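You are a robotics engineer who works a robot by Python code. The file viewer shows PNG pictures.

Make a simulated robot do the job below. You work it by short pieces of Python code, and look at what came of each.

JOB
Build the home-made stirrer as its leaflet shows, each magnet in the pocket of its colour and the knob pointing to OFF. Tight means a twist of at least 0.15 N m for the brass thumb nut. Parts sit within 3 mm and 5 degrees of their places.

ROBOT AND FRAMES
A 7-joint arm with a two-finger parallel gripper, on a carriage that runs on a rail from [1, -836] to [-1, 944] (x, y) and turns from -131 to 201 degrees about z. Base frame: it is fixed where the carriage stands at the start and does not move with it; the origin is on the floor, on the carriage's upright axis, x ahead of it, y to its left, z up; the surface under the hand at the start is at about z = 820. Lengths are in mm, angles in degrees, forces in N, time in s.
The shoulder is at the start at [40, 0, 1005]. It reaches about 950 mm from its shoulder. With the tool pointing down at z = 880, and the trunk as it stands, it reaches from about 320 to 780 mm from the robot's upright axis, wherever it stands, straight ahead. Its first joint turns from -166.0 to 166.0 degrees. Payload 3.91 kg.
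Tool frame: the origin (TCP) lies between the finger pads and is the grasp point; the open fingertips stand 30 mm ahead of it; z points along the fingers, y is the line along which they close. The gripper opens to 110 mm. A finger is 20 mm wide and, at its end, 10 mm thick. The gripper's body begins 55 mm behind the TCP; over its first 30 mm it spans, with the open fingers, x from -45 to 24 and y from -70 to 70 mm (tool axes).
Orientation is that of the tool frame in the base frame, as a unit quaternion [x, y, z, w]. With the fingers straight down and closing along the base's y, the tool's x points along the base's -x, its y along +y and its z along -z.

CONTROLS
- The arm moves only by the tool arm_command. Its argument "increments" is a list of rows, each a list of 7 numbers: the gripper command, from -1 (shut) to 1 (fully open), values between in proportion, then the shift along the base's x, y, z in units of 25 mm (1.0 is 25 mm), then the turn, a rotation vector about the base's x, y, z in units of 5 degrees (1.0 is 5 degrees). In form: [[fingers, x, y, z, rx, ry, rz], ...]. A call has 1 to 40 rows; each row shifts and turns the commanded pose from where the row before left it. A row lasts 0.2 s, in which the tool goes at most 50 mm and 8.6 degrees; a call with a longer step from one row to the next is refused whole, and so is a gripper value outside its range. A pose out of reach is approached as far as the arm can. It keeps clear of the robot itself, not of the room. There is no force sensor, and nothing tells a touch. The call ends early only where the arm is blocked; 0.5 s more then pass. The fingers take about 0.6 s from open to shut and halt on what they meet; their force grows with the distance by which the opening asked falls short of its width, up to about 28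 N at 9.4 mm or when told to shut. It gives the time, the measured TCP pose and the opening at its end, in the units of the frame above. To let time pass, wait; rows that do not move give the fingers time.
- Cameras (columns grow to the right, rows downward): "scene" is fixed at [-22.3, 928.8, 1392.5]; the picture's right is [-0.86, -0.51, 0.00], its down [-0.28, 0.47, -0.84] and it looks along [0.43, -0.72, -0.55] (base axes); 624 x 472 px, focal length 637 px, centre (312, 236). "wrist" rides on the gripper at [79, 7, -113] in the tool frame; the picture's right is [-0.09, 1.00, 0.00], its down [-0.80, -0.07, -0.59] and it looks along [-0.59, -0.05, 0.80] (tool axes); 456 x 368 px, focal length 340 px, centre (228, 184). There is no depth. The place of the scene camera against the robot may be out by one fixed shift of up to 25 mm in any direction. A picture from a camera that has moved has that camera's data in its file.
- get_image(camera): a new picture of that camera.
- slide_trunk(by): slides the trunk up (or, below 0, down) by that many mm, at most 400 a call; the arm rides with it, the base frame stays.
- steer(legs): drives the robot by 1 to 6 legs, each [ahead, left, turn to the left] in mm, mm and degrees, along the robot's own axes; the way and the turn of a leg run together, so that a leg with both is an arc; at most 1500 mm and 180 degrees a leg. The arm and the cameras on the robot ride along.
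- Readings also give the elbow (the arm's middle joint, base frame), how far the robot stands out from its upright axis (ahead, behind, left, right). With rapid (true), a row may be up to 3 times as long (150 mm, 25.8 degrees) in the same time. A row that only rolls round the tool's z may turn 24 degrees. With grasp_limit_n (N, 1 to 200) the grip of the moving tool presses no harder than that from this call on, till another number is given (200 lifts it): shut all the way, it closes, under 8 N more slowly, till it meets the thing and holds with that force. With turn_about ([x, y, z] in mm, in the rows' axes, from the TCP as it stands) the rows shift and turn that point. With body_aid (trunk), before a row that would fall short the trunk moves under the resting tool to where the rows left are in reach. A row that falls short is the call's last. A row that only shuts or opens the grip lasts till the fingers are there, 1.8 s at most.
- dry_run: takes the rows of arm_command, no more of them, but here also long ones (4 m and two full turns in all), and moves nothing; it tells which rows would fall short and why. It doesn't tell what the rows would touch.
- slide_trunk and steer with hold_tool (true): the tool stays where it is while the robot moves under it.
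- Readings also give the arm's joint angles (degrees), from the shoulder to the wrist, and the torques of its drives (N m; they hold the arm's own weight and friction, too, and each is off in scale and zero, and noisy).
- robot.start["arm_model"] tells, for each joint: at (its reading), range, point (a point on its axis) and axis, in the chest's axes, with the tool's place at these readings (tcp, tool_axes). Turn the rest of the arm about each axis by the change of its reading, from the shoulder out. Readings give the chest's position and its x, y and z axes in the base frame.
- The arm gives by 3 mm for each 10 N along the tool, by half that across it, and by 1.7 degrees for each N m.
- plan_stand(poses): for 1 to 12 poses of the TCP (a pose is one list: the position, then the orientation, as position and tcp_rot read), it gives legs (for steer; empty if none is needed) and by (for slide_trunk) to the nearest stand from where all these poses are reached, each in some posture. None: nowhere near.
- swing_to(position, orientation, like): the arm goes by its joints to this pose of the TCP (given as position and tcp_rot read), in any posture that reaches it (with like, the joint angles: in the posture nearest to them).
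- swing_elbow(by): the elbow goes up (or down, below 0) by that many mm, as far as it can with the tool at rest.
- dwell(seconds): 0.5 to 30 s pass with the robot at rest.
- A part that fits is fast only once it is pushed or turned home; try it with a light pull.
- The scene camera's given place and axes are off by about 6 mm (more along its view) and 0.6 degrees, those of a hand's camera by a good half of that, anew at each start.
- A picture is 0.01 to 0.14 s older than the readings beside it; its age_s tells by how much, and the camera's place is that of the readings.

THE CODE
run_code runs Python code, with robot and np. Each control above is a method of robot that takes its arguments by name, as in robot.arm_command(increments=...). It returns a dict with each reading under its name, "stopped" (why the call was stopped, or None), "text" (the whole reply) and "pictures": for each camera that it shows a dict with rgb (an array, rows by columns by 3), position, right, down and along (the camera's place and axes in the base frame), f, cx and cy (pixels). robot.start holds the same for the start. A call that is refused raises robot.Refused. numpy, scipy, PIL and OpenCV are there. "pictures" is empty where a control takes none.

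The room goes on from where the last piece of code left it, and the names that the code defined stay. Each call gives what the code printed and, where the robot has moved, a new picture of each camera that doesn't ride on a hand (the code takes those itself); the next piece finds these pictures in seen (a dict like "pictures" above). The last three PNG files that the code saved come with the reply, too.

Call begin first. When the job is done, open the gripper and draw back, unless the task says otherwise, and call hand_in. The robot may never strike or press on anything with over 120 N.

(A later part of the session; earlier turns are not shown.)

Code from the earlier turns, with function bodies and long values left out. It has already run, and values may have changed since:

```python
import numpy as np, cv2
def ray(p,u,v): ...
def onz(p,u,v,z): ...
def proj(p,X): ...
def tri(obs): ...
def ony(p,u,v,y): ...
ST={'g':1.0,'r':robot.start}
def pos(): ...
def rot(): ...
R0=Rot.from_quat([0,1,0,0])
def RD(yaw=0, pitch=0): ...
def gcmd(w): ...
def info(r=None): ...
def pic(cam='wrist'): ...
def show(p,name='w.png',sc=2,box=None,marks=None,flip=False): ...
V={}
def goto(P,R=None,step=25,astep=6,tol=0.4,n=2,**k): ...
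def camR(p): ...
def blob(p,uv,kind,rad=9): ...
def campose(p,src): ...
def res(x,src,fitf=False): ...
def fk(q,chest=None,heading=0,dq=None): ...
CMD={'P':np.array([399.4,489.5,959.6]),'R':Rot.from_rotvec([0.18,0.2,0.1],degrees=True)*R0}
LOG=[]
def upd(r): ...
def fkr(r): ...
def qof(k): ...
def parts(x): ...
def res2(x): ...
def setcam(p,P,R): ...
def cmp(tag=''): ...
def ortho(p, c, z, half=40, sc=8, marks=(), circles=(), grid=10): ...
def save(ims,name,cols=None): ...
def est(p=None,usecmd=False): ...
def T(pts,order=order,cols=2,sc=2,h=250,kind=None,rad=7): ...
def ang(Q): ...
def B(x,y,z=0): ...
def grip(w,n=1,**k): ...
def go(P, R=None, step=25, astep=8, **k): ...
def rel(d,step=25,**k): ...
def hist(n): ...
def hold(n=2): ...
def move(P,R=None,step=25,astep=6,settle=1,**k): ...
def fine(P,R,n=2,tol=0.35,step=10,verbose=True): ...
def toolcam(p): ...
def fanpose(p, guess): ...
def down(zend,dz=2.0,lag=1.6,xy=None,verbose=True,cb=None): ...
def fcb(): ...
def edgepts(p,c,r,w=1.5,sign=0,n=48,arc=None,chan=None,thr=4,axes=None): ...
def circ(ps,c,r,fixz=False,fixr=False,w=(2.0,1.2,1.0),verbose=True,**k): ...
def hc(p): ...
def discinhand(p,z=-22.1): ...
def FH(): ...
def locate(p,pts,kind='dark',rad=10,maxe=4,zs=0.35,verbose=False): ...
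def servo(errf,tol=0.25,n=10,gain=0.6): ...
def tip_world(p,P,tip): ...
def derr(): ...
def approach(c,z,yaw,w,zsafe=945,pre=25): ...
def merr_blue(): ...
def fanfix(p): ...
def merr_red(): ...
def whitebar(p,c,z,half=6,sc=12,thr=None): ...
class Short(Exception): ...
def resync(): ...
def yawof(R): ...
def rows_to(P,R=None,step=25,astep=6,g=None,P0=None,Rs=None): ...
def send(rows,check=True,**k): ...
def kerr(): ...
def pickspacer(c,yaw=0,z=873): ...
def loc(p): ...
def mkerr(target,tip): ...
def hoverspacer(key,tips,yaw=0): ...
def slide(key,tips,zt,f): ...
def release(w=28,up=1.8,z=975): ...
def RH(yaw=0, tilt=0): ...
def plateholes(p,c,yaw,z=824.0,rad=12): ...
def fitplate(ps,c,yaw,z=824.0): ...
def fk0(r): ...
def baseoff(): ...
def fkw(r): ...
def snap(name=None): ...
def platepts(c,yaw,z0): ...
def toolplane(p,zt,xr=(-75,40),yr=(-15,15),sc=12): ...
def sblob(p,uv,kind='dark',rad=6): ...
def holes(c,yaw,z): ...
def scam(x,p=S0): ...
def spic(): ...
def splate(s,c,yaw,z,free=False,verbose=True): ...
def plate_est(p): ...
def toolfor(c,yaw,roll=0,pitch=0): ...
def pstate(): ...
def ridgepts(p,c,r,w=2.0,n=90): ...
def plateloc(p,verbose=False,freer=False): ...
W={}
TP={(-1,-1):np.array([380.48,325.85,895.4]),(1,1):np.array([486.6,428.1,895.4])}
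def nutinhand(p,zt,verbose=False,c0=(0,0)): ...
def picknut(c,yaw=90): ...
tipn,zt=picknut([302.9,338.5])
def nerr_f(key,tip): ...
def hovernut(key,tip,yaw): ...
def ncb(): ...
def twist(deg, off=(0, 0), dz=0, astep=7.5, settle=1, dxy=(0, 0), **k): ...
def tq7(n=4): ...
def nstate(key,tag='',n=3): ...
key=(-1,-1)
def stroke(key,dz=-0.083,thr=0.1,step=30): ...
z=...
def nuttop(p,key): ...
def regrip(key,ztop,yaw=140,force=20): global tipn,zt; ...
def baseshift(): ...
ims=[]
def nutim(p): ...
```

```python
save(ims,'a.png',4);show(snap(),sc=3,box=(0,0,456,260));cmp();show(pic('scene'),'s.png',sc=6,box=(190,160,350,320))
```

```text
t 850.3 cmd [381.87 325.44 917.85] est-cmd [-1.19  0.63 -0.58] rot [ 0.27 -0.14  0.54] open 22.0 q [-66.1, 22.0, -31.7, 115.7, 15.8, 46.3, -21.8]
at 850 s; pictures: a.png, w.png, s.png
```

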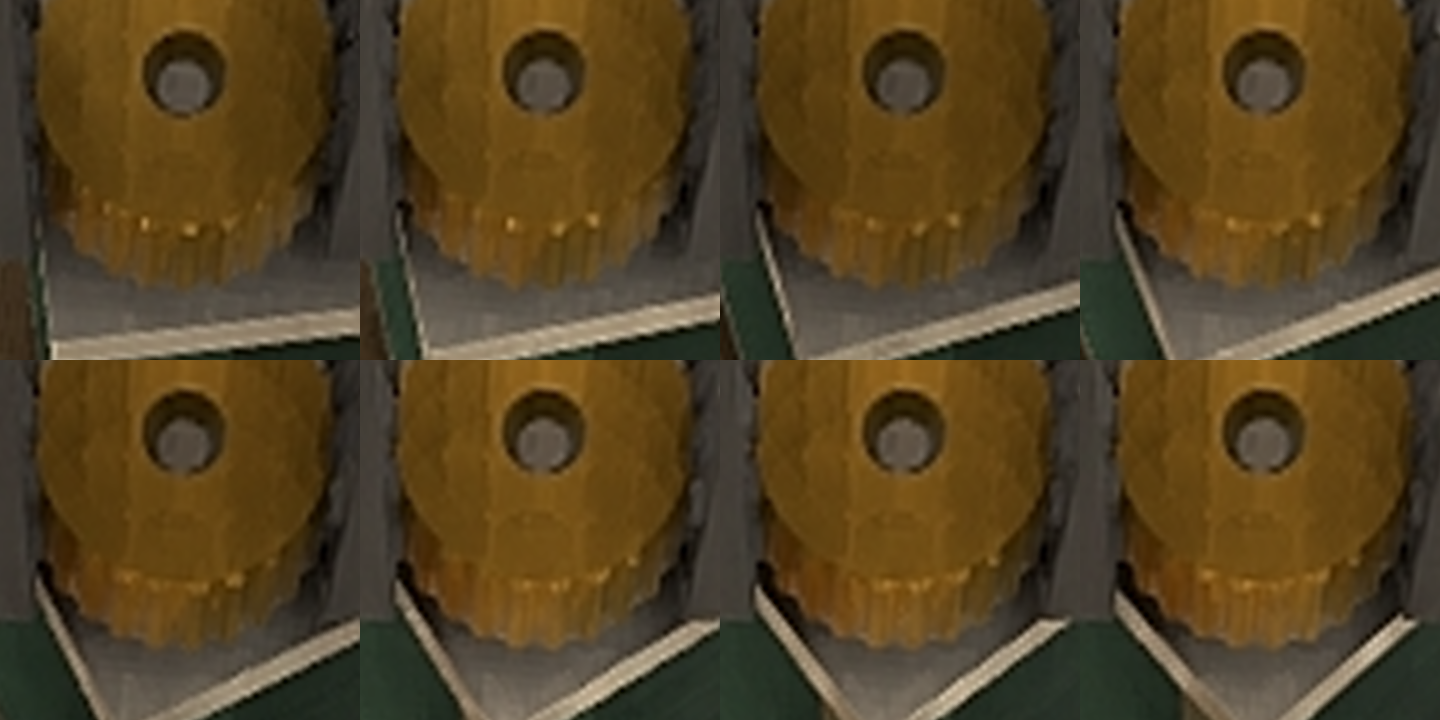

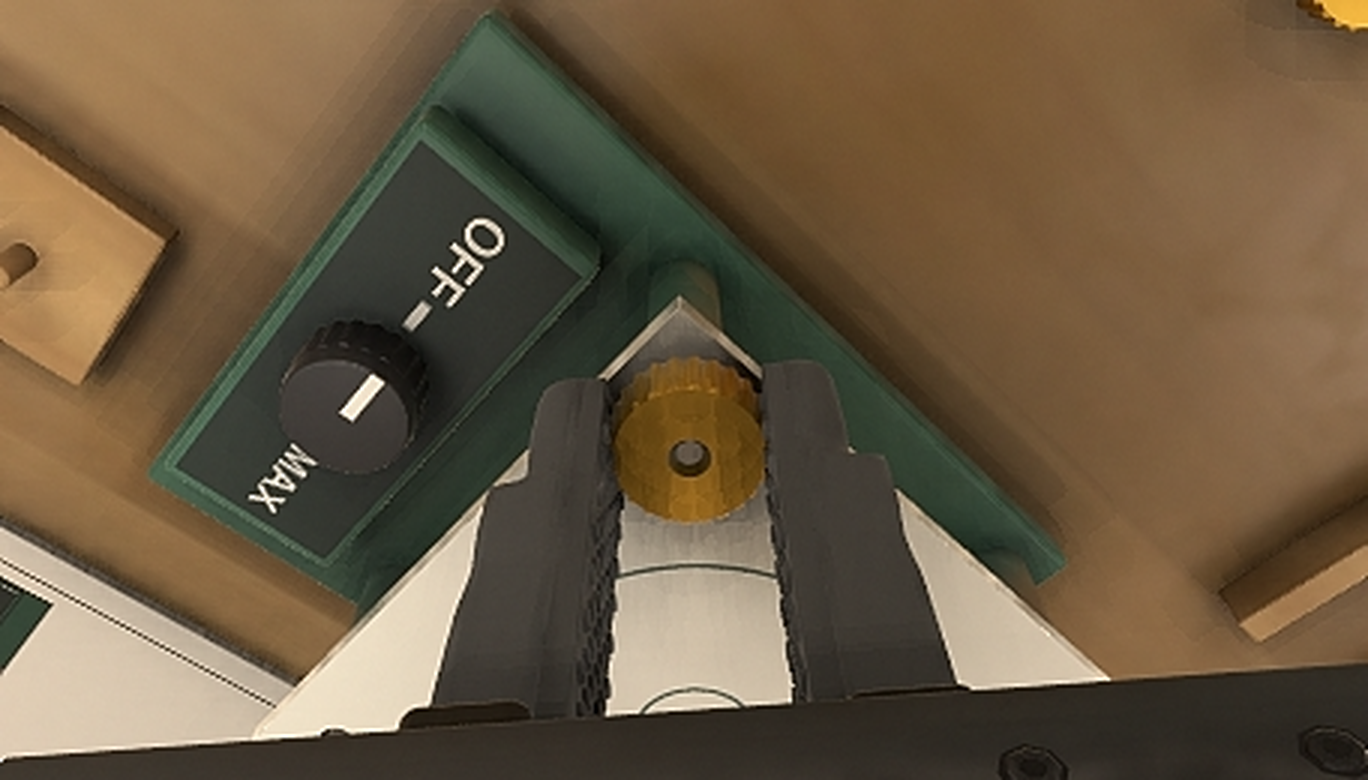

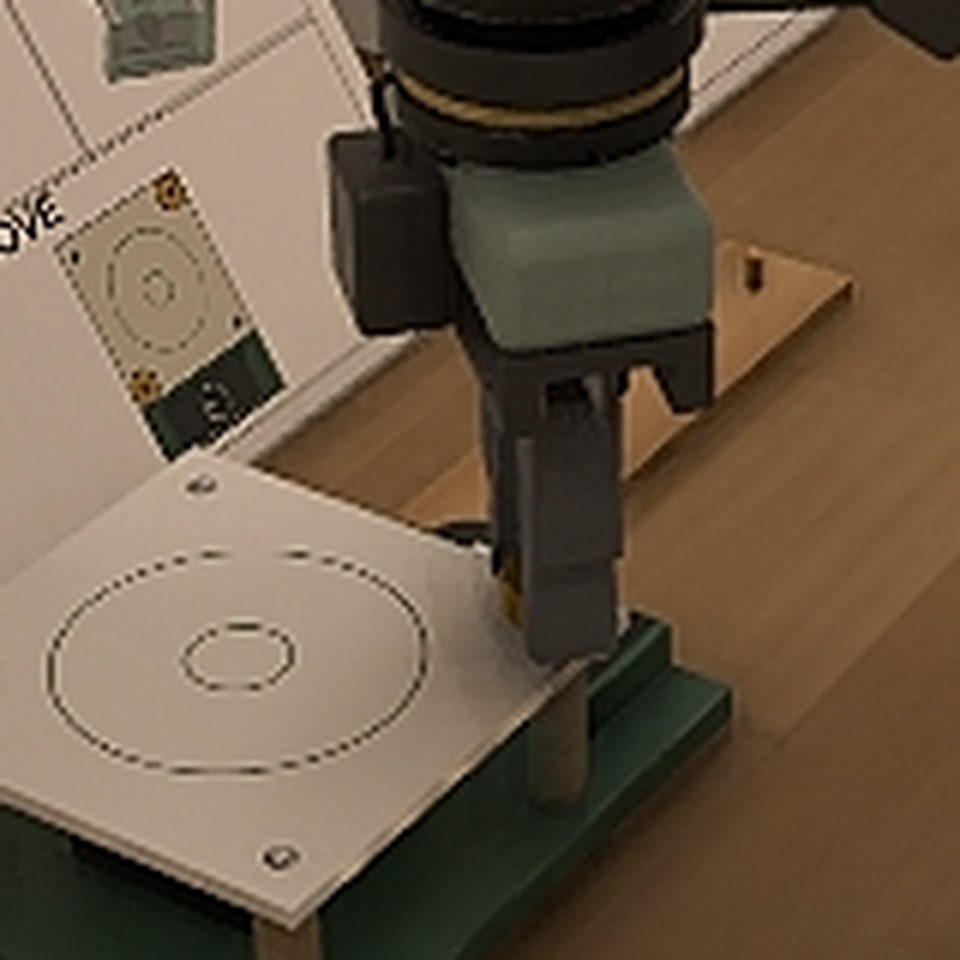

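```python
ims=[nutim(snap())]
def tighten(key,step=8,lim=0.27,n=30):
    for i in range(n):
        if yawof(CMD['R'])-step<-105: return False
        twist(step,tipn[:2],astep=2.7);t=tq7(6);Re=est()[1];p=snap();ims.append(nutim(p));P=plateloc(p)
        print(i,'yaw %.0f'%yawof(CMD['R']),'tq7 %.3f±%.3f'%t,'lagyaw %.2f'%(Re*CMD['R'].inv()).as_rotvec(degrees=True)[2],ST['r']['opening'],'pl',None if P is None else P-p['P'],'z %.1f'%p['P'][2],ST['r']['joint torques'][1])
        if t[0]>lim: return True
        if t[0]>0.17: step=min(step,3)
    return False
print(tighten(key));save(ims[-12:],'a.png',4)
```

```text
0 yaw 39 tq7 0.079±0.060 lagyaw 0.37 22.0 pl [-0.31  0.61  0.13] z 917.7 -14.89
1 yaw 31 tq7 0.100±0.064 lagyaw 0.58 22.0 pl [-0.15  0.74  0.02] z 917.8 -14.27
2 yaw 23 tq7 0.116±0.068 lagyaw 0.48 22.0 pl [-0.43  0.94  0.16] z 917.6 -14.84
3 yaw 15 tq7 0.141±0.053 lagyaw 0.34 22.0 pl [-0.53  1.3   0.24] z 917.7 -14.32
4 yaw 7 tq7 0.171±0.042 lagyaw 0.40 22.0 pl [-0.42  0.75  0.1 ] z 917.8 -14.19
5 yaw 4 tq7 0.120±0.069 lagyaw 0.36 22.0 pl [-0.7   1.12  0.09] z 917.6 -14.5
6 yaw 1 tq7 0.170±0.091 lagyaw 0.38 22.0 pl [-0.26  0.85 -0.96] z 918.8 -14.19
7 yaw -2 tq7 0.156±0.066 lagyaw 0.43 22.0 pl [-0.49  0.76 -0.67] z 918.6 -13.79
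8 yaw -5 tq7 0.179±0.059 lagyaw 0.51 22.0 pl [-0.29  0.8  -0.72] z 918.6 -13.64
9 yaw -8 tq7 0.130±0.079 lagyaw 0.65 22.0 pl [-0.19  0.49 -0.5 ] z 918.4 -14.68
10 yaw -11 tq7 0.173±0.081 lagyaw 0.37 22.0 pl [-0.63  0.91 -0.86] z 918.6 -13.7
11 yaw -14 tq7 0.126±0.074 lagyaw 0.54 22.0 pl [-0.21  0.12 -1.32] z 919.0 -14.01
12 yaw -17 tq7 0.114±0.081 lagyaw 0.34 22.0 pl [-0.12  0.97 -0.77] z 918.5 -14.27
13 yaw -20 tq7 0.229±0.037 lagyaw 0.56 22.0 pl [-0.02  0.49 -1.03] z 918.7 -13.62
14 yaw -23 tq7 0.173±0.051 lagyaw 0.38 22.0 pl [-0.24  0.64 -0.76] z 918.4 -13.39
15 yaw -26 tq7 0.170±0.099 lagyaw 0.47 22.0 pl [-0.32  1.01 -0.88] z 918.5 -13.14
16 yaw -29 tq7 0.199±0.072 lagyaw 0.46 22.0 pl [-0.27  0.61 -0.89] z 918.6 -13.96
17 yaw -32 tq7 0.163±0.090 lagyaw 0.54 22.0 pl [-0.31  1.22  0.02] z 917.7 -14.12
18 yaw -35 tq7 0.147±0.105 lagyaw 0.54 22.0 pl [-0.22  0.51 -0.14] z 917.8 -14.34
19 yaw -38 tq7 0.139±0.081 lagyaw 0.44 22.0 pl [-0.66  1.05 -0.25] z 918.0 -13.82
20 yaw -41 tq7 0.219±0.068 lagyaw 0.39 22.0 pl [-0.55  0.37 -0.52] z 918.2 -13.26
21 yaw -44 tq7 0.221±0.061 lagyaw 0.47 22.0 pl [0.2  0.88 0.06] z 917.8 -14.21
22 yaw -47 tq7 0.189±0.077 lagyaw 0.38 22.0 pl [-0.47  0.98 -0.37] z 918.1 -13.56
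23 yaw -50 tq7 0.167±0.087 lagyaw 0.39 22.0 pl [-0.38  1.2  -0.14] z 917.9 -13.74
24 yaw -53 tq7 0.211±0.087 lagyaw 0.56 22.3 pl [-0.11  0.69 -0.06] z 917.8 -14.19
25 yaw -56 tq7 0.199±0.088 lagyaw 0.54 22.4 pl [-0.14  0.72 -0.08] z 917.8 -14.35
26 yaw -59 tq7 0.191±0.102 lagyaw 0.35 22.4 pl [-0.18  1.38  0.13] z 917.7 -14.14
27 yaw -62 tq7 0.160±0.125 lagyaw 0.47 22.4 pl [-0.56  0.6  -0.17] z 917.9 -13.38
28 yaw -65 tq7 0.230±0.104 lagyaw 0.60 22.4 pl [-0.63  0.76 -0.27] z 918.0 -13.72
29 yaw -68 tq7 0.201±0.128 lagyaw 0.55 22.4 pl [ 0.01  0.37 -0.12] z 917.9 -14.06
False
at 927 s; pictures: scene, a.png
```

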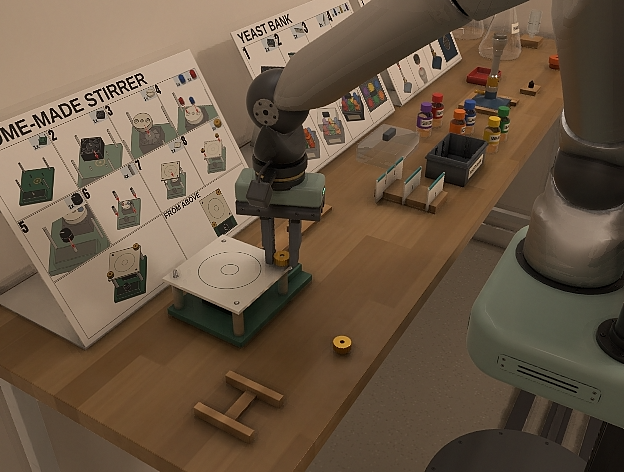

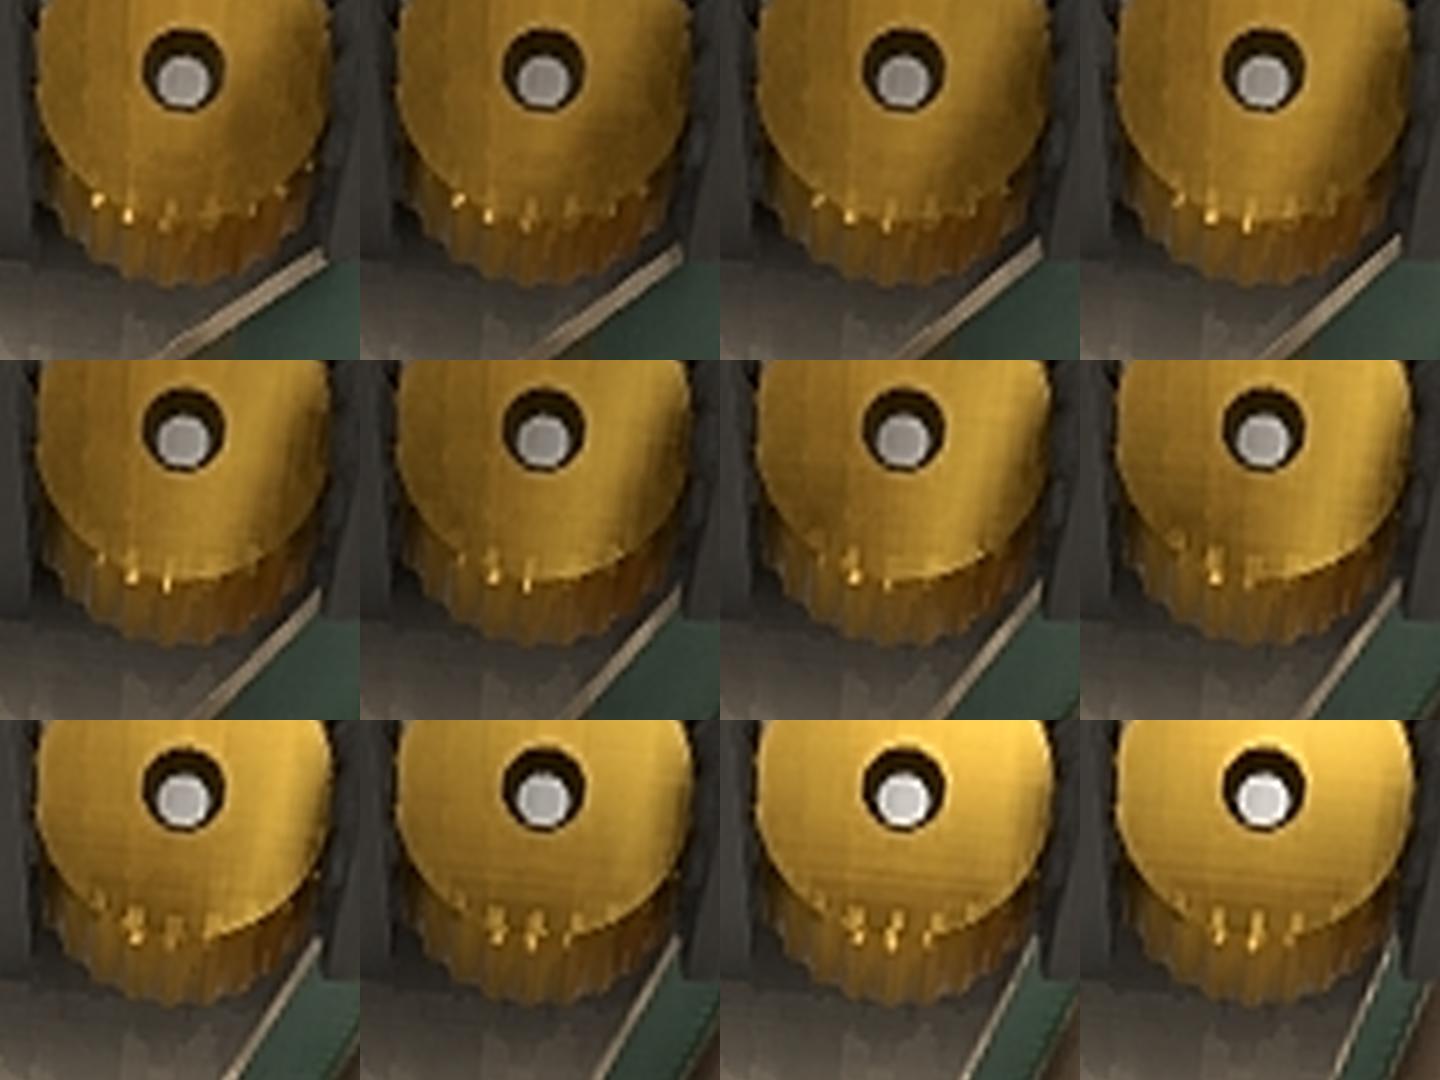

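```python
a=np.array([l['r']['joint torques'][6] for l in LOG[-210:]]).reshape(30,7)
print(a[-12:]);print([a[i:i+5].mean(0) for i in range(0,30,5)])
print([(l['r']['time'],l['r']['joint angles'][6]) for l in LOG[-15:]])
```

```text
[[ 0.29  0.28  0.22  0.09  0.09  0.04  0.02]
 [ 0.28  0.23  0.05  0.08  0.07  0.1   0.16]
 [ 0.29  0.26  0.26  0.14  0.09  0.25  0.24]
 [ 0.31  0.31  0.21  0.2   0.17  0.14  0.21]
 [ 0.34  0.22  0.2   0.18  0.09  0.19  0.1 ]
 [ 0.29  0.26  0.15  0.16  0.11  0.01  0.19]
 [ 0.37  0.29  0.24  0.14  0.19  0.13  0.12]
 [ 0.37  0.26  0.23  0.13  0.17  0.11  0.12]
 [ 0.38  0.29  0.2   0.17  0.12  0.07  0.11]
 [ 0.37  0.28  0.2   0.11  0.14  0.04 -0.02]
 [ 0.46  0.27  0.23  0.19  0.18  0.16  0.12]
 [ 0.41  0.34  0.28  0.12  0.08  0.1   0.08]]
[array([0.21, 0.16, 0.11, 0.12, 0.07, 0.09, 0.09]), array([0.26, 0.2 , 0.13, 0.12, 0.12, 0.09, 0.13]), array([0.29, 0.16, 0.11, 0.13, 0.16, 0.15, 0.13]), array([0.3 , 0.26, 0.18, 0.09, 0.12, 0.09, 0.11]), array([0.32, 0.27, 0.21, 0.16, 0.13, 0.14, 0.17]), array([0.4 , 0.29, 0.23, 0.14, 0.14, 0.1 , 0.08])]
[(922.0, 71.9), (922.7, 74.0), (923.0, 74.2), (923.3, 74.3), (923.6, 74.3), (923.9, 74.3), (924.2, 74.3), (924.5, 74.3), (925.3, 76.6), (925.6, 76.9), (925.9, 77.0), (926.2, 77.0), (926.5, 77.0), (926.8, 77.0), (927.1, 77.0)]
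at 927 s; pictures: none, as the robot has not moved
```

```python
def ramp(i0):
    out=[];tot=0
    for i in range(i0+1,len(LOG)):
        a,b=LOG[i-1],LOG[i];d=(yawof(a['R'])-yawof(b['R']))
        if d>1 and b['r']['opening']<25:
            tot+=d;out.append((tot,d,b['r']['joint torques'][6],np.mean([l['r']['joint torques'][6] for l in LOG[i+1:i+3]]) if i+2<len(LOG) else np.nan))
    return np.array(out)
iN1=[i for i,l in enumerate(LOG) if l['r']['time']>=633][0]
o=ramp(iN1)
for i in range(0,len(o),4): print('%.0f step %.0f peak %.3f next %.3f'%tuple(np.nanmean(o[i:i+4],0)))
```

```text
75 step 30 peak 0.118 next 0.090
195 step 30 peak 0.100 next 0.072
315 step 30 peak 0.092 next 0.053
435 step 30 peak 0.092 next 0.083
555 step 30 peak 0.070 next 0.034
675 step 30 peak 0.070 next -0.007
795 step 30 peak 0.070 next 0.034
915 step 30 peak 0.103 next 0.027
1035 step 30 peak 0.072 next -0.005
1155 step 30 peak 0.072 next -0.004
1275 step 30 peak 0.107 next 0.030
1395 step 30 peak 0.097 next 0.062
1448 step 3 peak 0.090 next 0.083
1460 step 3 peak 0.165 next 0.106
1472 step 3 peak 0.170 next 0.124
1484 step 3 peak 0.135 next 0.114
1500 step 5 peak 0.172 next 0.090
1521 step 6 peak 0.175 next 0.113
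1551 step 8 peak 0.230 next 0.156
1570 step 3 peak 0.255 next 0.183
1582 step 3 peak 0.295 next 0.101
1594 step 3 peak 0.300 next 0.212
1606 step 3 peak 0.287 next 0.220
1618 step 3 peak 0.328 next 0.235
1630 step 3 peak 0.395 next 0.245
1638 step 3 peak 0.410 next 0.310
at 927 s; pictures: none, as the robot has not moved
```

```python
grip(34);send(hold(1));resync();rel([0,0,20],step=6);rel([0,0,35])
for nm,(x_,y_,z_,yaw,pit) in dict(u0=(440,420,985,-90,0),u1=(465,420,975,0,0),u2=(455,400,975,60,0),u3=(470,410,975,140,0)).items():
    if nm=='u0': grip(110)
    r=move([x_,y_,z_],RD(yaw,pit),astep=8);snap(nm)
ims=[];t=TP[(1,1)]
for k in ['u0','u1','u2','u3']:
    q=dict(V[k]);setcam(q,plateloc(q,True),q['RR']);W[k]=q;ims.append(ortho(q,t,t[2],8,25,circles=[(t[0],t[1],3)],grid=2))
save(ims,'a.png',4)
go([330,400,975],RD(90))
tipn,zt=picknut([257.4,373.0])
```

```text
shift [-0.3   1.07  0.59  0.    0.  ] [90, 40] mad 0.06
shift [0.05 0.49 0.01 0.   0.  ] [62, 40] mad 0.03
shift [-0.44  0.82 -0.47  0.    0.  ] [58, 40] mad 0.03
shift [-0.    0.94 -0.11  0.    0.  ] [81, 40] mad 0.05
at [257.57 372.06 852.13] err [ 0.17 -0.94 -0.87] [-0.12 -0.1  -0.16] open 37.7
 err [  0.63   0.06 -18.52]
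 err [ -0.28  -0.82 -18.93]
 err [  0.1    0.19 -19.68]
hole [ -0.18   0.1  -19.7    3.22]
 t 951.9 cmd [256.2  373.13 852.97] est-cmd [ 1.16 -0.08  0.17] rot [-0.22 -0.26 -0.13] open 22.4 q [-69.8, 22.0, -15.3, 126.8, 10.4, 32.3, -42.9] 
hole [ -0.15   0.11 -19.7    3.23]
circle [  0.62   0.06 -20.98  11.76] n [48] mad 0.09
at 954 s; pictures: scene, a.png, b.png
```

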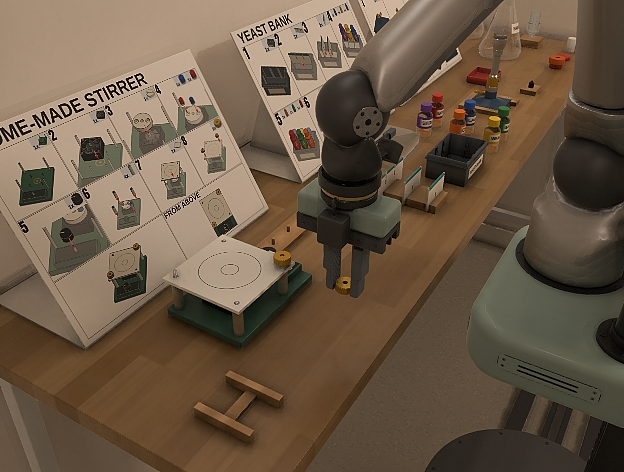

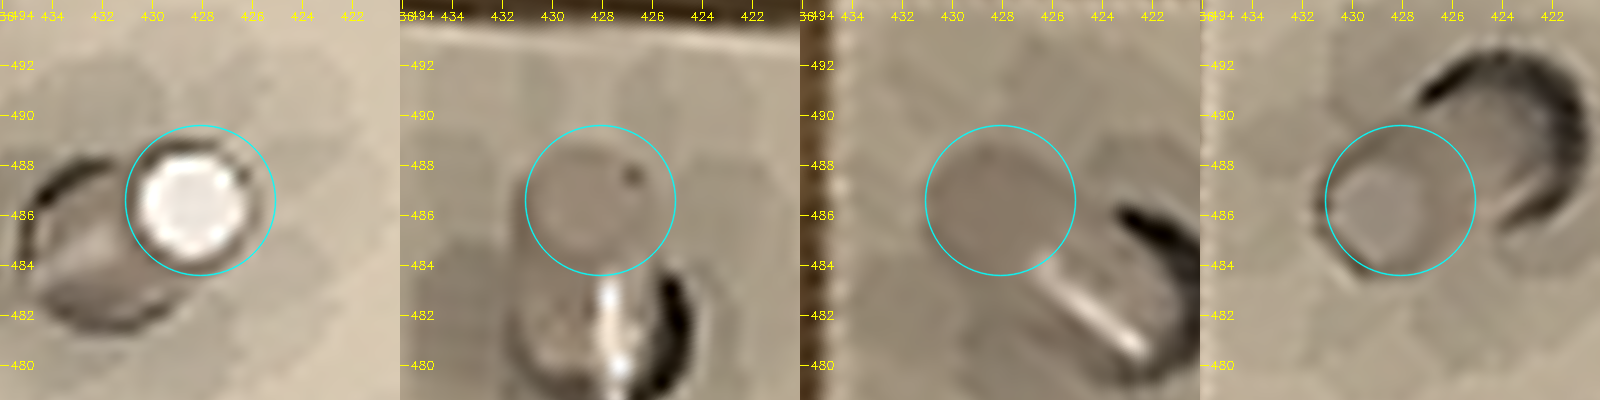

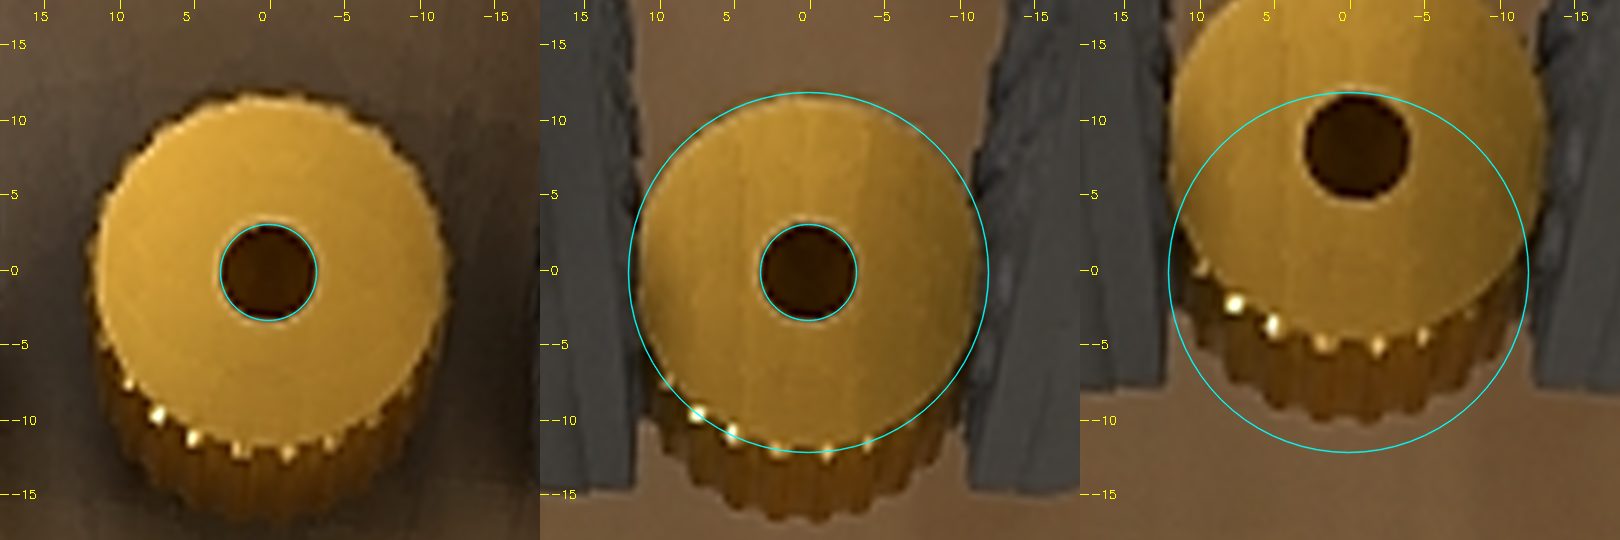

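```python
key=(1,1);TP[key]=np.array([486.45,428.65,895.4])
f=hovernut(key,tipn,140);cmp()
down(918.5,dz=1.1,lag=1.5,cb=ncb)
p=snap();show(p,sc=2,box=(0,0,456,260))
```

```text
at [486.07 428.31 930.87] err [-0.33 -0.52 -0.53] [-0.2  -0.1   0.02] open 22.4
 err [-0.2   0.1   2.13  0.08  0.79  0.02]
 t 958.7 cmd [484.64 429.01 930.45] est-cmd [ 1.43 -0.71  0.43] rot [-0.33 -0.14 -0.22] open 22.4 q [-48.1, 37.6, -11.5, 83.0, 7.8, 60.2, -104.5] 
 z [485.88 428.26 929.06] lag -0.72 [-0.39 -0.09 -0.23] 22.4 [-21.83, -0.72, -7.72] [-0.17  0.12  0.97 -0.15  0.11]
 z [485.83 428.38 928.52] lag -0.17 [-0.3  -0.12 -0.27] 22.4 [-21.66, -0.73, -7.22] [-0.16  0.08 -0.12 -0.15  0.11]
 z [486.13 428.43 927.61] lag 0.02 [-0.31 -0.13 -0.27] 22.4 [-22.35, -0.79, -7.76] [-0.11  0.1  -1.36 -0.15  0.11]
 z [485.49 428.71 926.  ] lag -0.48 [-0.39 -0.09 -0.19] 22.4 [-21.62, -1.32, -7.34] [-0.12  0.2  -2.11 -0.15  0.11]
 z [485.59 429.08 925.77] lag 0.39 [-0.3  -0.11 -0.22] 22.4 [-21.7, -1.11, -7.22] [-0.15  0.2  -3.32 -0.15  0.11]
 z [485.61 429.05 925.82] lag 1.54 [-0.29 -0.11 -0.22] 22.4 [-21.76, -0.97, -7.1] [-0.17  0.18 -3.36 -0.15  0.11]
at 962 s; pictures: scene, w.png
```

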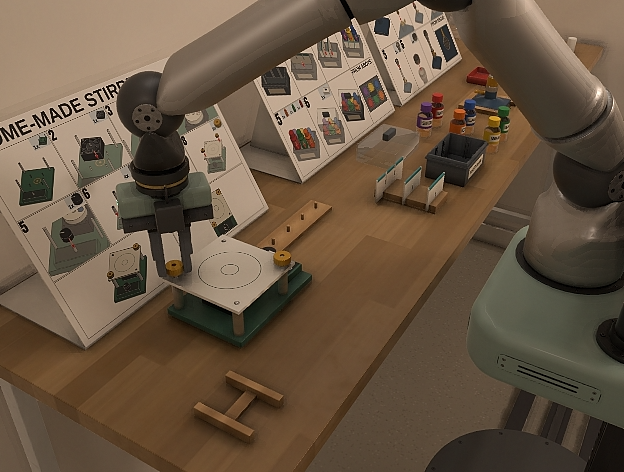

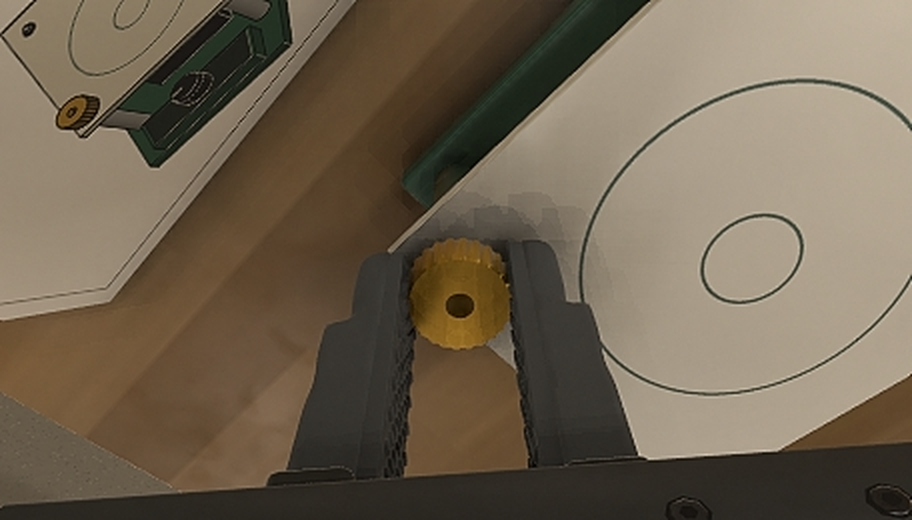

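```python
for i in range(7):
    rel([0,0,-1.0],settle=2);e=ncb();J=ST['r']['joint torques'];print(e,J[1],J[3],est()[0][2]-CMD['P'][2])
    if J[1]>-19.8: break
```

```text
[-0.07  0.1  -4.52 -0.14  0.11] -22.08 -7.77 1.5399257099264787
[-0.01 -0.1  -6.3  -0.19  0.11] -22.61 -8.32 0.803556951617793
[ 0.01 -0.1  -6.23 -0.19  0.12] -21.88 -7.43 1.8436719664805423
[ 0.01 -0.1  -6.25 -0.19  0.12] -20.8 -6.15 2.930537265340263
[-0.03 -0.09 -6.4  -0.19  0.11] -19.11 -5.79 3.186360112850025
at 966 s; pictures: scene
```

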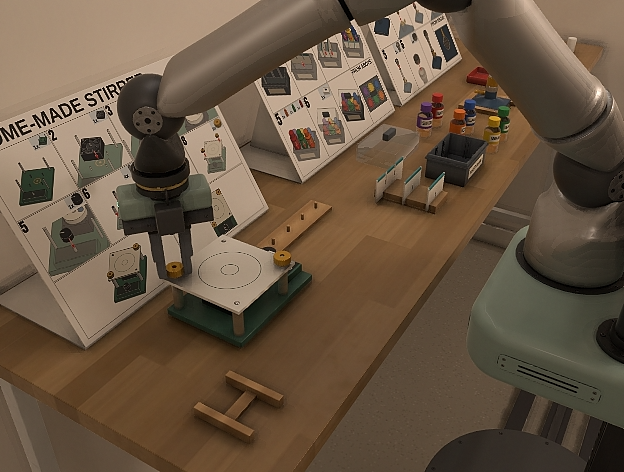

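```python
TOT=0;HIST=[]
def stroke(key,dz=-0.08,step=30,stop=0.24):
    global TOT
    while yawof(CMD['R'])-step>-101:
        twist(step,tipn[:2],dz=dz*step/30);TOT+=step;t=ST['r']['joint torques'][6];p=snap();P=plateloc(p);h=nutinhand(p,zt,c0=tipn[:2])
        HIST.append((TOT,t));print(TOT,'yaw %.0f'%yawof(CMD['R']),'tq7',t,'J2',ST['r']['joint torques'][1],'z %.2f'%(p['P'] if P is None else P)[2],'' if P is None else (tip_world(p,P,[h[0],h[1],-25])-TP[key])[:2],'hole',h[:2],'open',ST['r']['opening'])
        if t>stop: return True
    return False
stroke(key)
print(ST['r']['joint angles'],ST['r']['elbow'])
show(snap(),sc=2,box=(0,0,456,260))
```

```text
30 yaw 110 tq7 0.12 J2 -18.96 z 922.40 [ 0.04 -0.48] hole [-0.16  0.1 ] open 22.4
60 yaw 80 tq7 0.09 J2 -18.76 z 922.31 [-0.25 -0.4 ] hole [-0.16  0.1 ] open 22.4
90 yaw 50 tq7 0.09 J2 -18.33 z 922.08 [-0.37 -0.33] hole [-0.16  0.11] open 22.4
120 yaw 20 tq7 0.09 J2 -18.46 z 921.83 [-0.49 -0.08] hole [-0.17  0.11] open 22.4
150 yaw -10 tq7 0.08 J2 -18.0 z 922.01 [-0.51  0.08] hole [-0.16  0.11] open 22.4
180 yaw -40 tq7 0.08 J2 -18.54 z 921.93 [-0.5   0.36] hole [-0.17  0.1 ] open 22.4
210 yaw -70 tq7 0.11 J2 -18.21 z 921.94 [-0.31  0.53] hole [-0.18  0.1 ] open 22.4
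240 yaw -100 tq7 0.08 J2 -18.28 z 921.72 [-0.11  0.41] hole [-0.17  0.11] open 22.4
[-76.2, 53.7, -62.0, 83.6, 48.8, 72.1, 109.0] [146.6, 346.8, 1212.6]
at 975 s; pictures: scene, w.png
```

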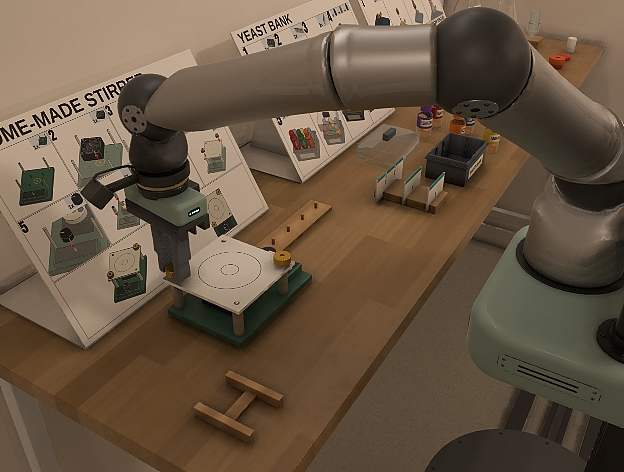

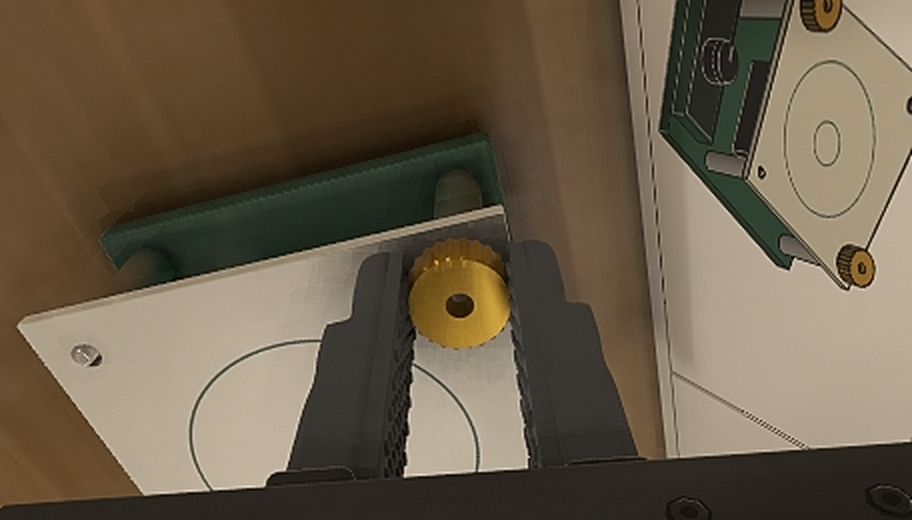

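```python
TP[key]=np.array([486.4,428.65,895.4]);ztop=901.2
for k in range(5):
    ztop=regrip(key,ztop,force=20)
    assert ST['r']['elbow'][2]>1220
    hit=stroke(key);ztop-=0.65
    if hit: break
show(snap(),sc=2,box=(0,0,456,260))
```

```text
regrip: z 921.1948598197299 nut top 902.135453240053 axis in hand [-0.21  0.08] elbow [216.9, 230.5, 1278.7] q [-47.9, 38.1, -11.2, 83.7, 7.9, 58.8, -104.5]
270 yaw 110 tq7 -0.01 J2 -21.12 z 920.87 [-0.06 -0.22] hole [-0.17  0.09] open 22.9
300 yaw 80 tq7 0.04 J2 -20.94 z 920.80 [-0.23 -0.2 ] hole [-0.17  0.08] open 22.9
330 yaw 50 tq7 0.08 J2 -20.99 z 920.12 [-0.19 -0.02] hole [-0.17  0.08] open 22.9
360 yaw 20 tq7 0.13 J2 -21.02 z 920.49 [-0.36 -0.07] hole [-0.18  0.09] open 22.9
390 yaw -10 tq7 0.13 J2 -20.83 z 920.54 [-0.36  0.05] hole [-0.18  0.08] open 22.9
420 yaw -40 tq7 0.1 J2 -20.57 z 920.65 [-0.36  0.27] hole [-0.15  0.08] open 22.9
450 yaw -70 tq7 0.15 J2 -20.26 z 920.80 [-0.21  0.56] hole [-0.16  0.11] open 22.9
480 yaw -100 tq7 0.1 J2 -20.77 z 920.12 [-0.22  0.24] hole [-0.15  0.08] open 22.9
regrip: z 921.6293689416055 nut top 901.2513188975964 axis in hand [0.28 0.08] elbow [221.6, 233.4, 1281.0] q [-47.4, 38.1, -10.6, 83.6, 7.6, 58.9, -104.2]
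510 yaw 110 tq7 0.08 J2 -20.92 z 921.45 [-0.09 -0.14] hole [0.31 0.11] open 22.5
540 yaw 80 tq7 -0.01 J2 -21.3 z 921.29 [-0.25 -0.11] hole [0.29 0.1 ] open 22.4
570 yaw 50 tq7 0.12 J2 -20.8 z 920.91 [-0.24 -0.  ] hole [0.3  0.09] open 22.4
600 yaw 20 tq7 0.01 J2 -21.13 z 921.05 [-0.3  -0.04] hole [0.28 0.09] open 22.4
630 yaw -10 tq7 0.07 J2 -21.14 z 921.00 [-0.42  0.16] hole [0.27 0.09] open 22.4
660 yaw -40 tq7 0.09 J2 -20.83 z 921.10 [-0.32  0.25] hole [0.26 0.09] open 22.4
690 yaw -70 tq7 0.11 J2 -20.17 z 921.17 [-0.1   0.23] hole [0.4  0.07] open 22.4
720 yaw -100 tq7 0.04 J2 -19.9 z 920.61 [-0.13  0.08] hole [0.31 0.1 ] open 22.4
regrip: z 920.3863991678985 nut top 900.4580986482717 axis in hand [0.04 0.1 ] elbow [222.2, 232.9, 1279.1] q [-47.3, 38.1, -10.4, 83.7, 7.4, 58.8, -104.4]
750 yaw 110 tq7 0.13 J2 -21.26 z 920.10 [-0.19  0.03] hole [0.08 0.09] open 22.7
780 yaw 80 tq7 0.08 J2 -21.17 z 919.84 [-0.25  0.1 ] hole [0.09 0.09] open 22.7
810 yaw 50 tq7 0.1 J2 -21.12 z 920.14 [-0.31 -0.04] hole [0.09 0.09] open 22.7
840 yaw 20 tq7 0.04 J2 -20.94 z 919.90 [-0.34  0.1 ] hole [0.09 0.09] open 22.7
870 yaw -10 tq7 0.1 J2 -21.02 z 919.71 [-0.23  0.09] hole [0.08 0.11] open 22.7
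900 yaw -40 tq7 0.08 J2 -20.57 z 919.83 [-0.2  0.2] hole [0.14 0.1 ] open 22.7
930 yaw -70 tq7 0.09 J2 -21.15 z 919.96 [-0.14  0.26] hole [0.23 0.08] open 22.7
960 yaw -100 tq7 0.03 J2 -20.6 z 919.39 [-0.21  0.01] hole [0.18 0.1 ] open 22.7
regrip: z 919.8302147831015 nut top 900.0588173037894 axis in hand [0.12 0.07] elbow [220.3, 235.8, 1277.8] q [-48.4, 38.3, -12.0, 83.8, 8.6, 58.7, -105.1]
990 yaw 110 tq7 0.1 J2 -21.71 z 919.68 [-0.16 -0.09] hole [0.21 0.09] open 22.9
1020 yaw 80 tq7 0.03 J2 -21.31 z 919.61 [-0.28 -0.21] hole [0.13 0.09] open 22.9
1050 yaw 50 tq7 0.12 J2 -21.0 z 919.84 [-0.5  -0.25] hole [0.14 0.1 ] open 22.9
1080 yaw 20 tq7 0.11 J2 -20.97 z 919.36 [-0.5   0.01] hole [0.13 0.1 ] open 22.9
1110 yaw -10 tq7 0.11 J2 -21.24 z 919.41 [-0.57  0.21] hole [0.08 0.11] open 22.9
1140 yaw -40 tq7 0.08 J2 -20.78 z 919.22 [-0.47  0.43] hole [0.06 0.12] open 22.9
1170 yaw -70 tq7 0.12 J2 -20.92 z 919.48 [-0.07  0.62] hole [-0.01  0.12] open 22.9
1200 yaw -100 tq7 0.13 J2 -20.26 z 919.13 [-0.03  0.54] hole [-0.    0.11] open 22.9
regrip: z 919.2903435181847 nut top 899.2929545799196 axis in hand [0.21 0.08] elbow [219.7, 235.1, 1277.1] q [-48.2, 38.3, -11.6, 83.8, 8.3, 58.6, -104.8]
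1230 yaw 110 tq7 0.07 J2 -21.22 z 918.97 [-0.08 -0.19] hole [0.16 0.11] open 22.8
1260 yaw 80 tq7 0.12 J2 -21.36 z 918.89 [-0.3  -0.09] hole [0.2 0.1] open 22.8
1290 yaw 50 tq7 0.04 J2 -20.73 z 918.39 [-0.28  0.04] hole [0.19 0.11] open 22.8
1320 yaw 20 tq7 0.01 J2 -21.33 z 918.69 [-0.36 -0.05] hole [0.16 0.11] open 22.8
1350 yaw -10 tq7 0.11 J2 -20.57 z 918.91 [-0.58  0.25] hole [0.14 0.1 ] open 22.8
1380 yaw -40 tq7 0.1 J2 -21.18 z 919.00 [-0.54  0.44] hole [0.05 0.11] open 22.5
1410 yaw -70 tq7 0.04 J2 -21.19 z 919.11 [-0.25  0.58] hole [0.02 0.11] open 22.5
1440 yaw -100 tq7 0.09 J2 -22.41 z 918.63 [-0.2   0.41] hole [0.05 0.11] open 22.5
at 1053 s; pictures: scene, w.png
```

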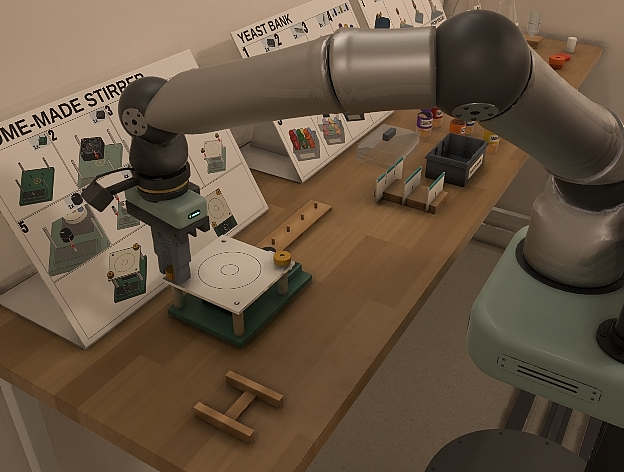

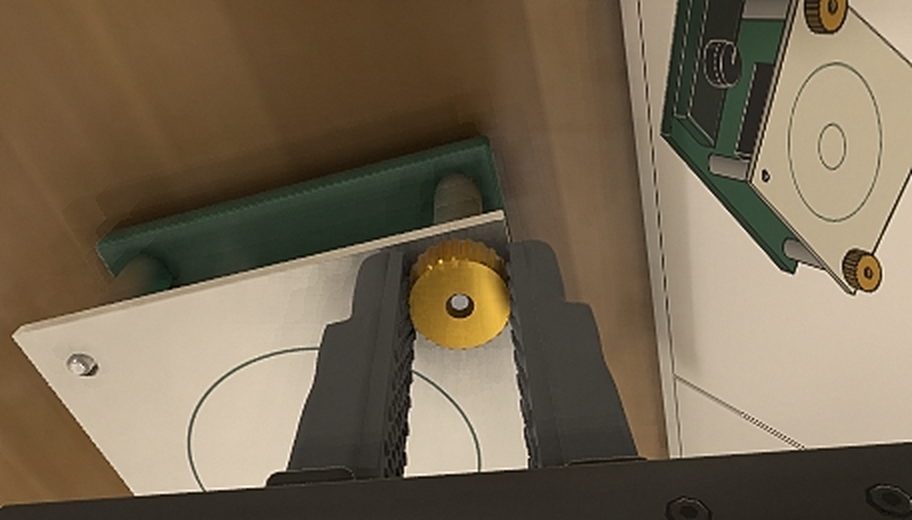

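```python
ims=[]
def tighten2(key,lim=0.37):
    global TOT
    last=[]
    while True:
        step=10 if (len(last)<3 or np.mean(last[-3:])<0.24) else 4
        if yawof(CMD['R'])-step<-102: return False
        twist(step,tipn[:2],astep=2.7,dz=-step/500);TOT+=step;t=ST['r']['joint torques'][6];last.append(t);send(hold(1));t2=ST['r']['joint torques'][6];p=snap();ims.append(nutim(p));P=plateloc(p)
        print(TOT,'yaw %.0f'%yawof(CMD['R']),'tq7',t,t2,'J2',ST['r']['joint torques'][1],'open',ST['r']['opening'],'pl',None if P is None else P-p['P'],'z %.1f'%p['P'][2])
        if len(last)>=3 and np.mean(last[-3:])>lim: return True
for k in range(2):
    ztop=regrip(key,ztop,force=22)
    done=tighten2(key);ztop-=0.4
    if done: break
print(done);save(ims[-12:],'a.png',4)
```

```text
regrip: z 918.1872632285604 nut top 898.8197710899392 axis in hand [-0.    0.01] elbow [219.9, 237.4, 1282.4] q [-48.6, 38.4, -12.3, 84.0, 9.0, 58.4, -105.2]
1450 yaw 130 tq7 0.22 0.14 J2 -21.55 open 22.8 pl [-0.28  0.55  0.73] z 917.4
1460 yaw 120 tq7 0.16 0.16 J2 -21.54 open 22.8 pl [0.09 0.31 0.41] z 917.6
1470 yaw 110 tq7 0.22 0.17 J2 -21.91 open 22.8 pl [0.05 0.57 0.81] z 917.1
1480 yaw 100 tq7 0.19 0.14 J2 -21.37 open 22.8 pl [-0.05  0.52  1.04] z 916.9
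1490 yaw 90 tq7 0.2 0.22 J2 -20.99 open 22.8 pl [0.17 0.03 0.82] z 917.1
1500 yaw 80 tq7 0.29 0.17 J2 -21.38 open 22.8 pl [-0.04 -0.12  0.33] z 917.6
1510 yaw 70 tq7 0.16 0.21 J2 -21.25 open 22.8 pl [-0.11 -0.01  0.2 ] z 917.6
1520 yaw 60 tq7 0.25 0.22 J2 -21.17 open 22.8 pl [0.05 0.5  0.09] z 917.5
1530 yaw 50 tq7 0.27 0.18 J2 -20.95 open 22.8 pl [-0.59  0.44  0.01] z 917.8
1540 yaw 40 tq7 0.26 0.24 J2 -20.89 open 22.8 pl [0.09 0.4  0.1 ] z 917.5
1544 yaw 36 tq7 0.24 0.24 J2 -21.03 open 23.1 pl [-0.17  0.73  0.02] z 917.8
1548 yaw 32 tq7 0.28 0.14 J2 -21.38 open 23.1 pl [-0.64  0.52  0.02] z 917.8
1552 yaw 28 tq7 0.14 0.16 J2 -20.7 open 22.9 pl [0.1  0.07 0.09] z 917.7
1562 yaw 18 tq7 0.07 0.09 J2 -21.27 open 22.2 pl [-0.18  0.47  0.63] z 917.2
1572 yaw 8 tq7 0.31 0.21 J2 -20.89 open 22.2 pl [-0.54  0.17  0.33] z 917.7
1582 yaw -2 tq7 0.3 0.23 J2 -21.05 open 22.2 pl [-0.29  0.48  0.51] z 917.4
1592 yaw -12 tq7 0.28 0.19 J2 -20.67 open 22.2 pl [-0.17  0.72  0.69] z 917.2
1596 yaw -16 tq7 0.31 0.25 J2 -21.01 open 22.2 pl [0.08 0.2  0.77] z 917.1
1600 yaw -20 tq7 0.29 0.17 J2 -21.06 open 22.2 pl [-0.4   0.38  0.89] z 917.0
1604 yaw -24 tq7 0.3 0.21 J2 -21.16 open 22.2 pl [-0.51  0.08  0.22] z 917.7
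1608 yaw -28 tq7 0.3 0.29 J2 -20.52 open 22.3 pl [-0.15  0.82  0.6 ] z 917.3
1612 yaw -32 tq7 0.37 0.28 J2 -20.73 open 22.4 pl [-0.38  0.54  0.39] z 917.6
1616 yaw -36 tq7 0.24 0.23 J2 -20.86 open 22.7 pl [-0.4   0.69  0.43] z 917.6
1620 yaw -40 tq7 0.34 0.25 J2 -20.65 open 23.0 pl [0.16 0.08 0.75] z 917.2
1624 yaw -44 tq7 0.29 0.2 J2 -20.72 open 23.0 pl [-0.1   0.45  0.54] z 917.4
1628 yaw -48 tq7 0.2 0.19 J2 -20.62 open 23.0 pl [0.17 0.72 0.9 ] z 917.0
1632 yaw -52 tq7 0.22 0.04 J2 -21.34 open 22.8 pl [-0.6   0.78  0.22] z 917.7
1642 yaw -62 tq7 0.12 0.07 J2 -20.94 open 22.3 pl [0.18 0.67 0.19] z 917.8
1652 yaw -72 tq7 0.36 0.34 J2 -20.56 open 22.3 pl [0.36 0.13 0.37] z 917.7
1662 yaw -82 tq7 0.22 0.25 J2 -20.7 open 22.7 pl [-0.07  0.9   0.  ] z 918.0
1672 yaw -92 tq7 0.21 0.14 J2 -20.91 open 23.2 pl [-0.18  0.79  0.51] z 917.3
1676 yaw -96 tq7 0.17 0.18 J2 -21.18 open 22.8 pl [-0.06  0.28  0.9 ] z 917.0
regrip: z 918.1778314412015 nut top 898.6012940109557 axis in hand [0.3  0.01] elbow [221.4, 235.6, 1279.4] q [-48.2, 38.5, -11.7, 83.9, 8.4, 58.4, -105.2]
1686 yaw 130 tq7 0.31 0.3 J2 -21.85 open 23.0 pl [-0.38  0.57  0.42] z 917.7
1696 yaw 120 tq7 0.17 0.17 J2 -21.61 open 23.1 pl [-0.16  0.41  0.41] z 917.7
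1706 yaw 110 tq7 0.01 0.07 J2 -21.7 open 22.7 pl [-0.67  0.44  0.13] z 918.0
1716 yaw 100 tq7 0.36 0.37 J2 -21.45 open 22.8 pl [-0.39  0.32  0.11] z 917.9
1726 yaw 90 tq7 0.28 0.25 J2 -21.41 open 22.9 pl [-0.76  0.46  0.04] z 918.0
1736 yaw 80 tq7 0.15 0.12 J2 -21.86 open 22.8 pl [-0.77  0.4   0.11] z 917.9
1740 yaw 76 tq7 0.07 0.19 J2 -21.78 open 22.3 pl [-0.87  0.68  0.28] z 917.7
1750 yaw 66 tq7 0.4 0.4 J2 -21.67 open 22.1 pl [-0.89  1.21  0.23] z 917.5
1760 yaw 56 tq7 0.27 0.31 J2 -21.27 open 22.9 pl [-0.84  0.32  0.06] z 917.9
1764 yaw 52 tq7 0.23 0.22 J2 -21.35 open 23.0 pl [-0.22 -0.05  0.07] z 917.8
1768 yaw 48 tq7 0.13 0.16 J2 -21.2 open 22.7 pl [-0.78  0.24  0.1 ] z 917.7
1778 yaw 38 tq7 0.02 0.05 J2 -20.8 open 22.3 pl [-0.94  0.5   0.03] z 918.1
1788 yaw 28 tq7 0.36 0.32 J2 -21.19 open 22.4 pl [-0.73 -0.13  0.19] z 918.0
1798 yaw 18 tq7 0.28 0.29 J2 -21.37 open 23.0 pl [-0.6   0.36  0.31] z 917.9
1808 yaw 8 tq7 0.18 0.16 J2 -21.13 open 22.9 pl [-0.47  0.57  0.24] z 917.8
1812 yaw 4 tq7 0.14 0.1 J2 -20.97 open 22.8 pl [-0.45 -0.07  0.76] z 917.5
1822 yaw -6 tq7 0.41 0.38 J2 -21.41 open 22.1 pl [-0.58  0.45  0.85] z 917.4
1826 yaw -10 tq7 0.38 0.26 J2 -21.24 open 22.4 pl [-0.97 -0.02  0.95] z 917.4
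1830 yaw -14 tq7 0.34 0.29 J2 -21.41 open 22.8 pl [-0.74  0.64  0.83] z 917.5
True
at 1134 s; pictures: scene, a.png
```

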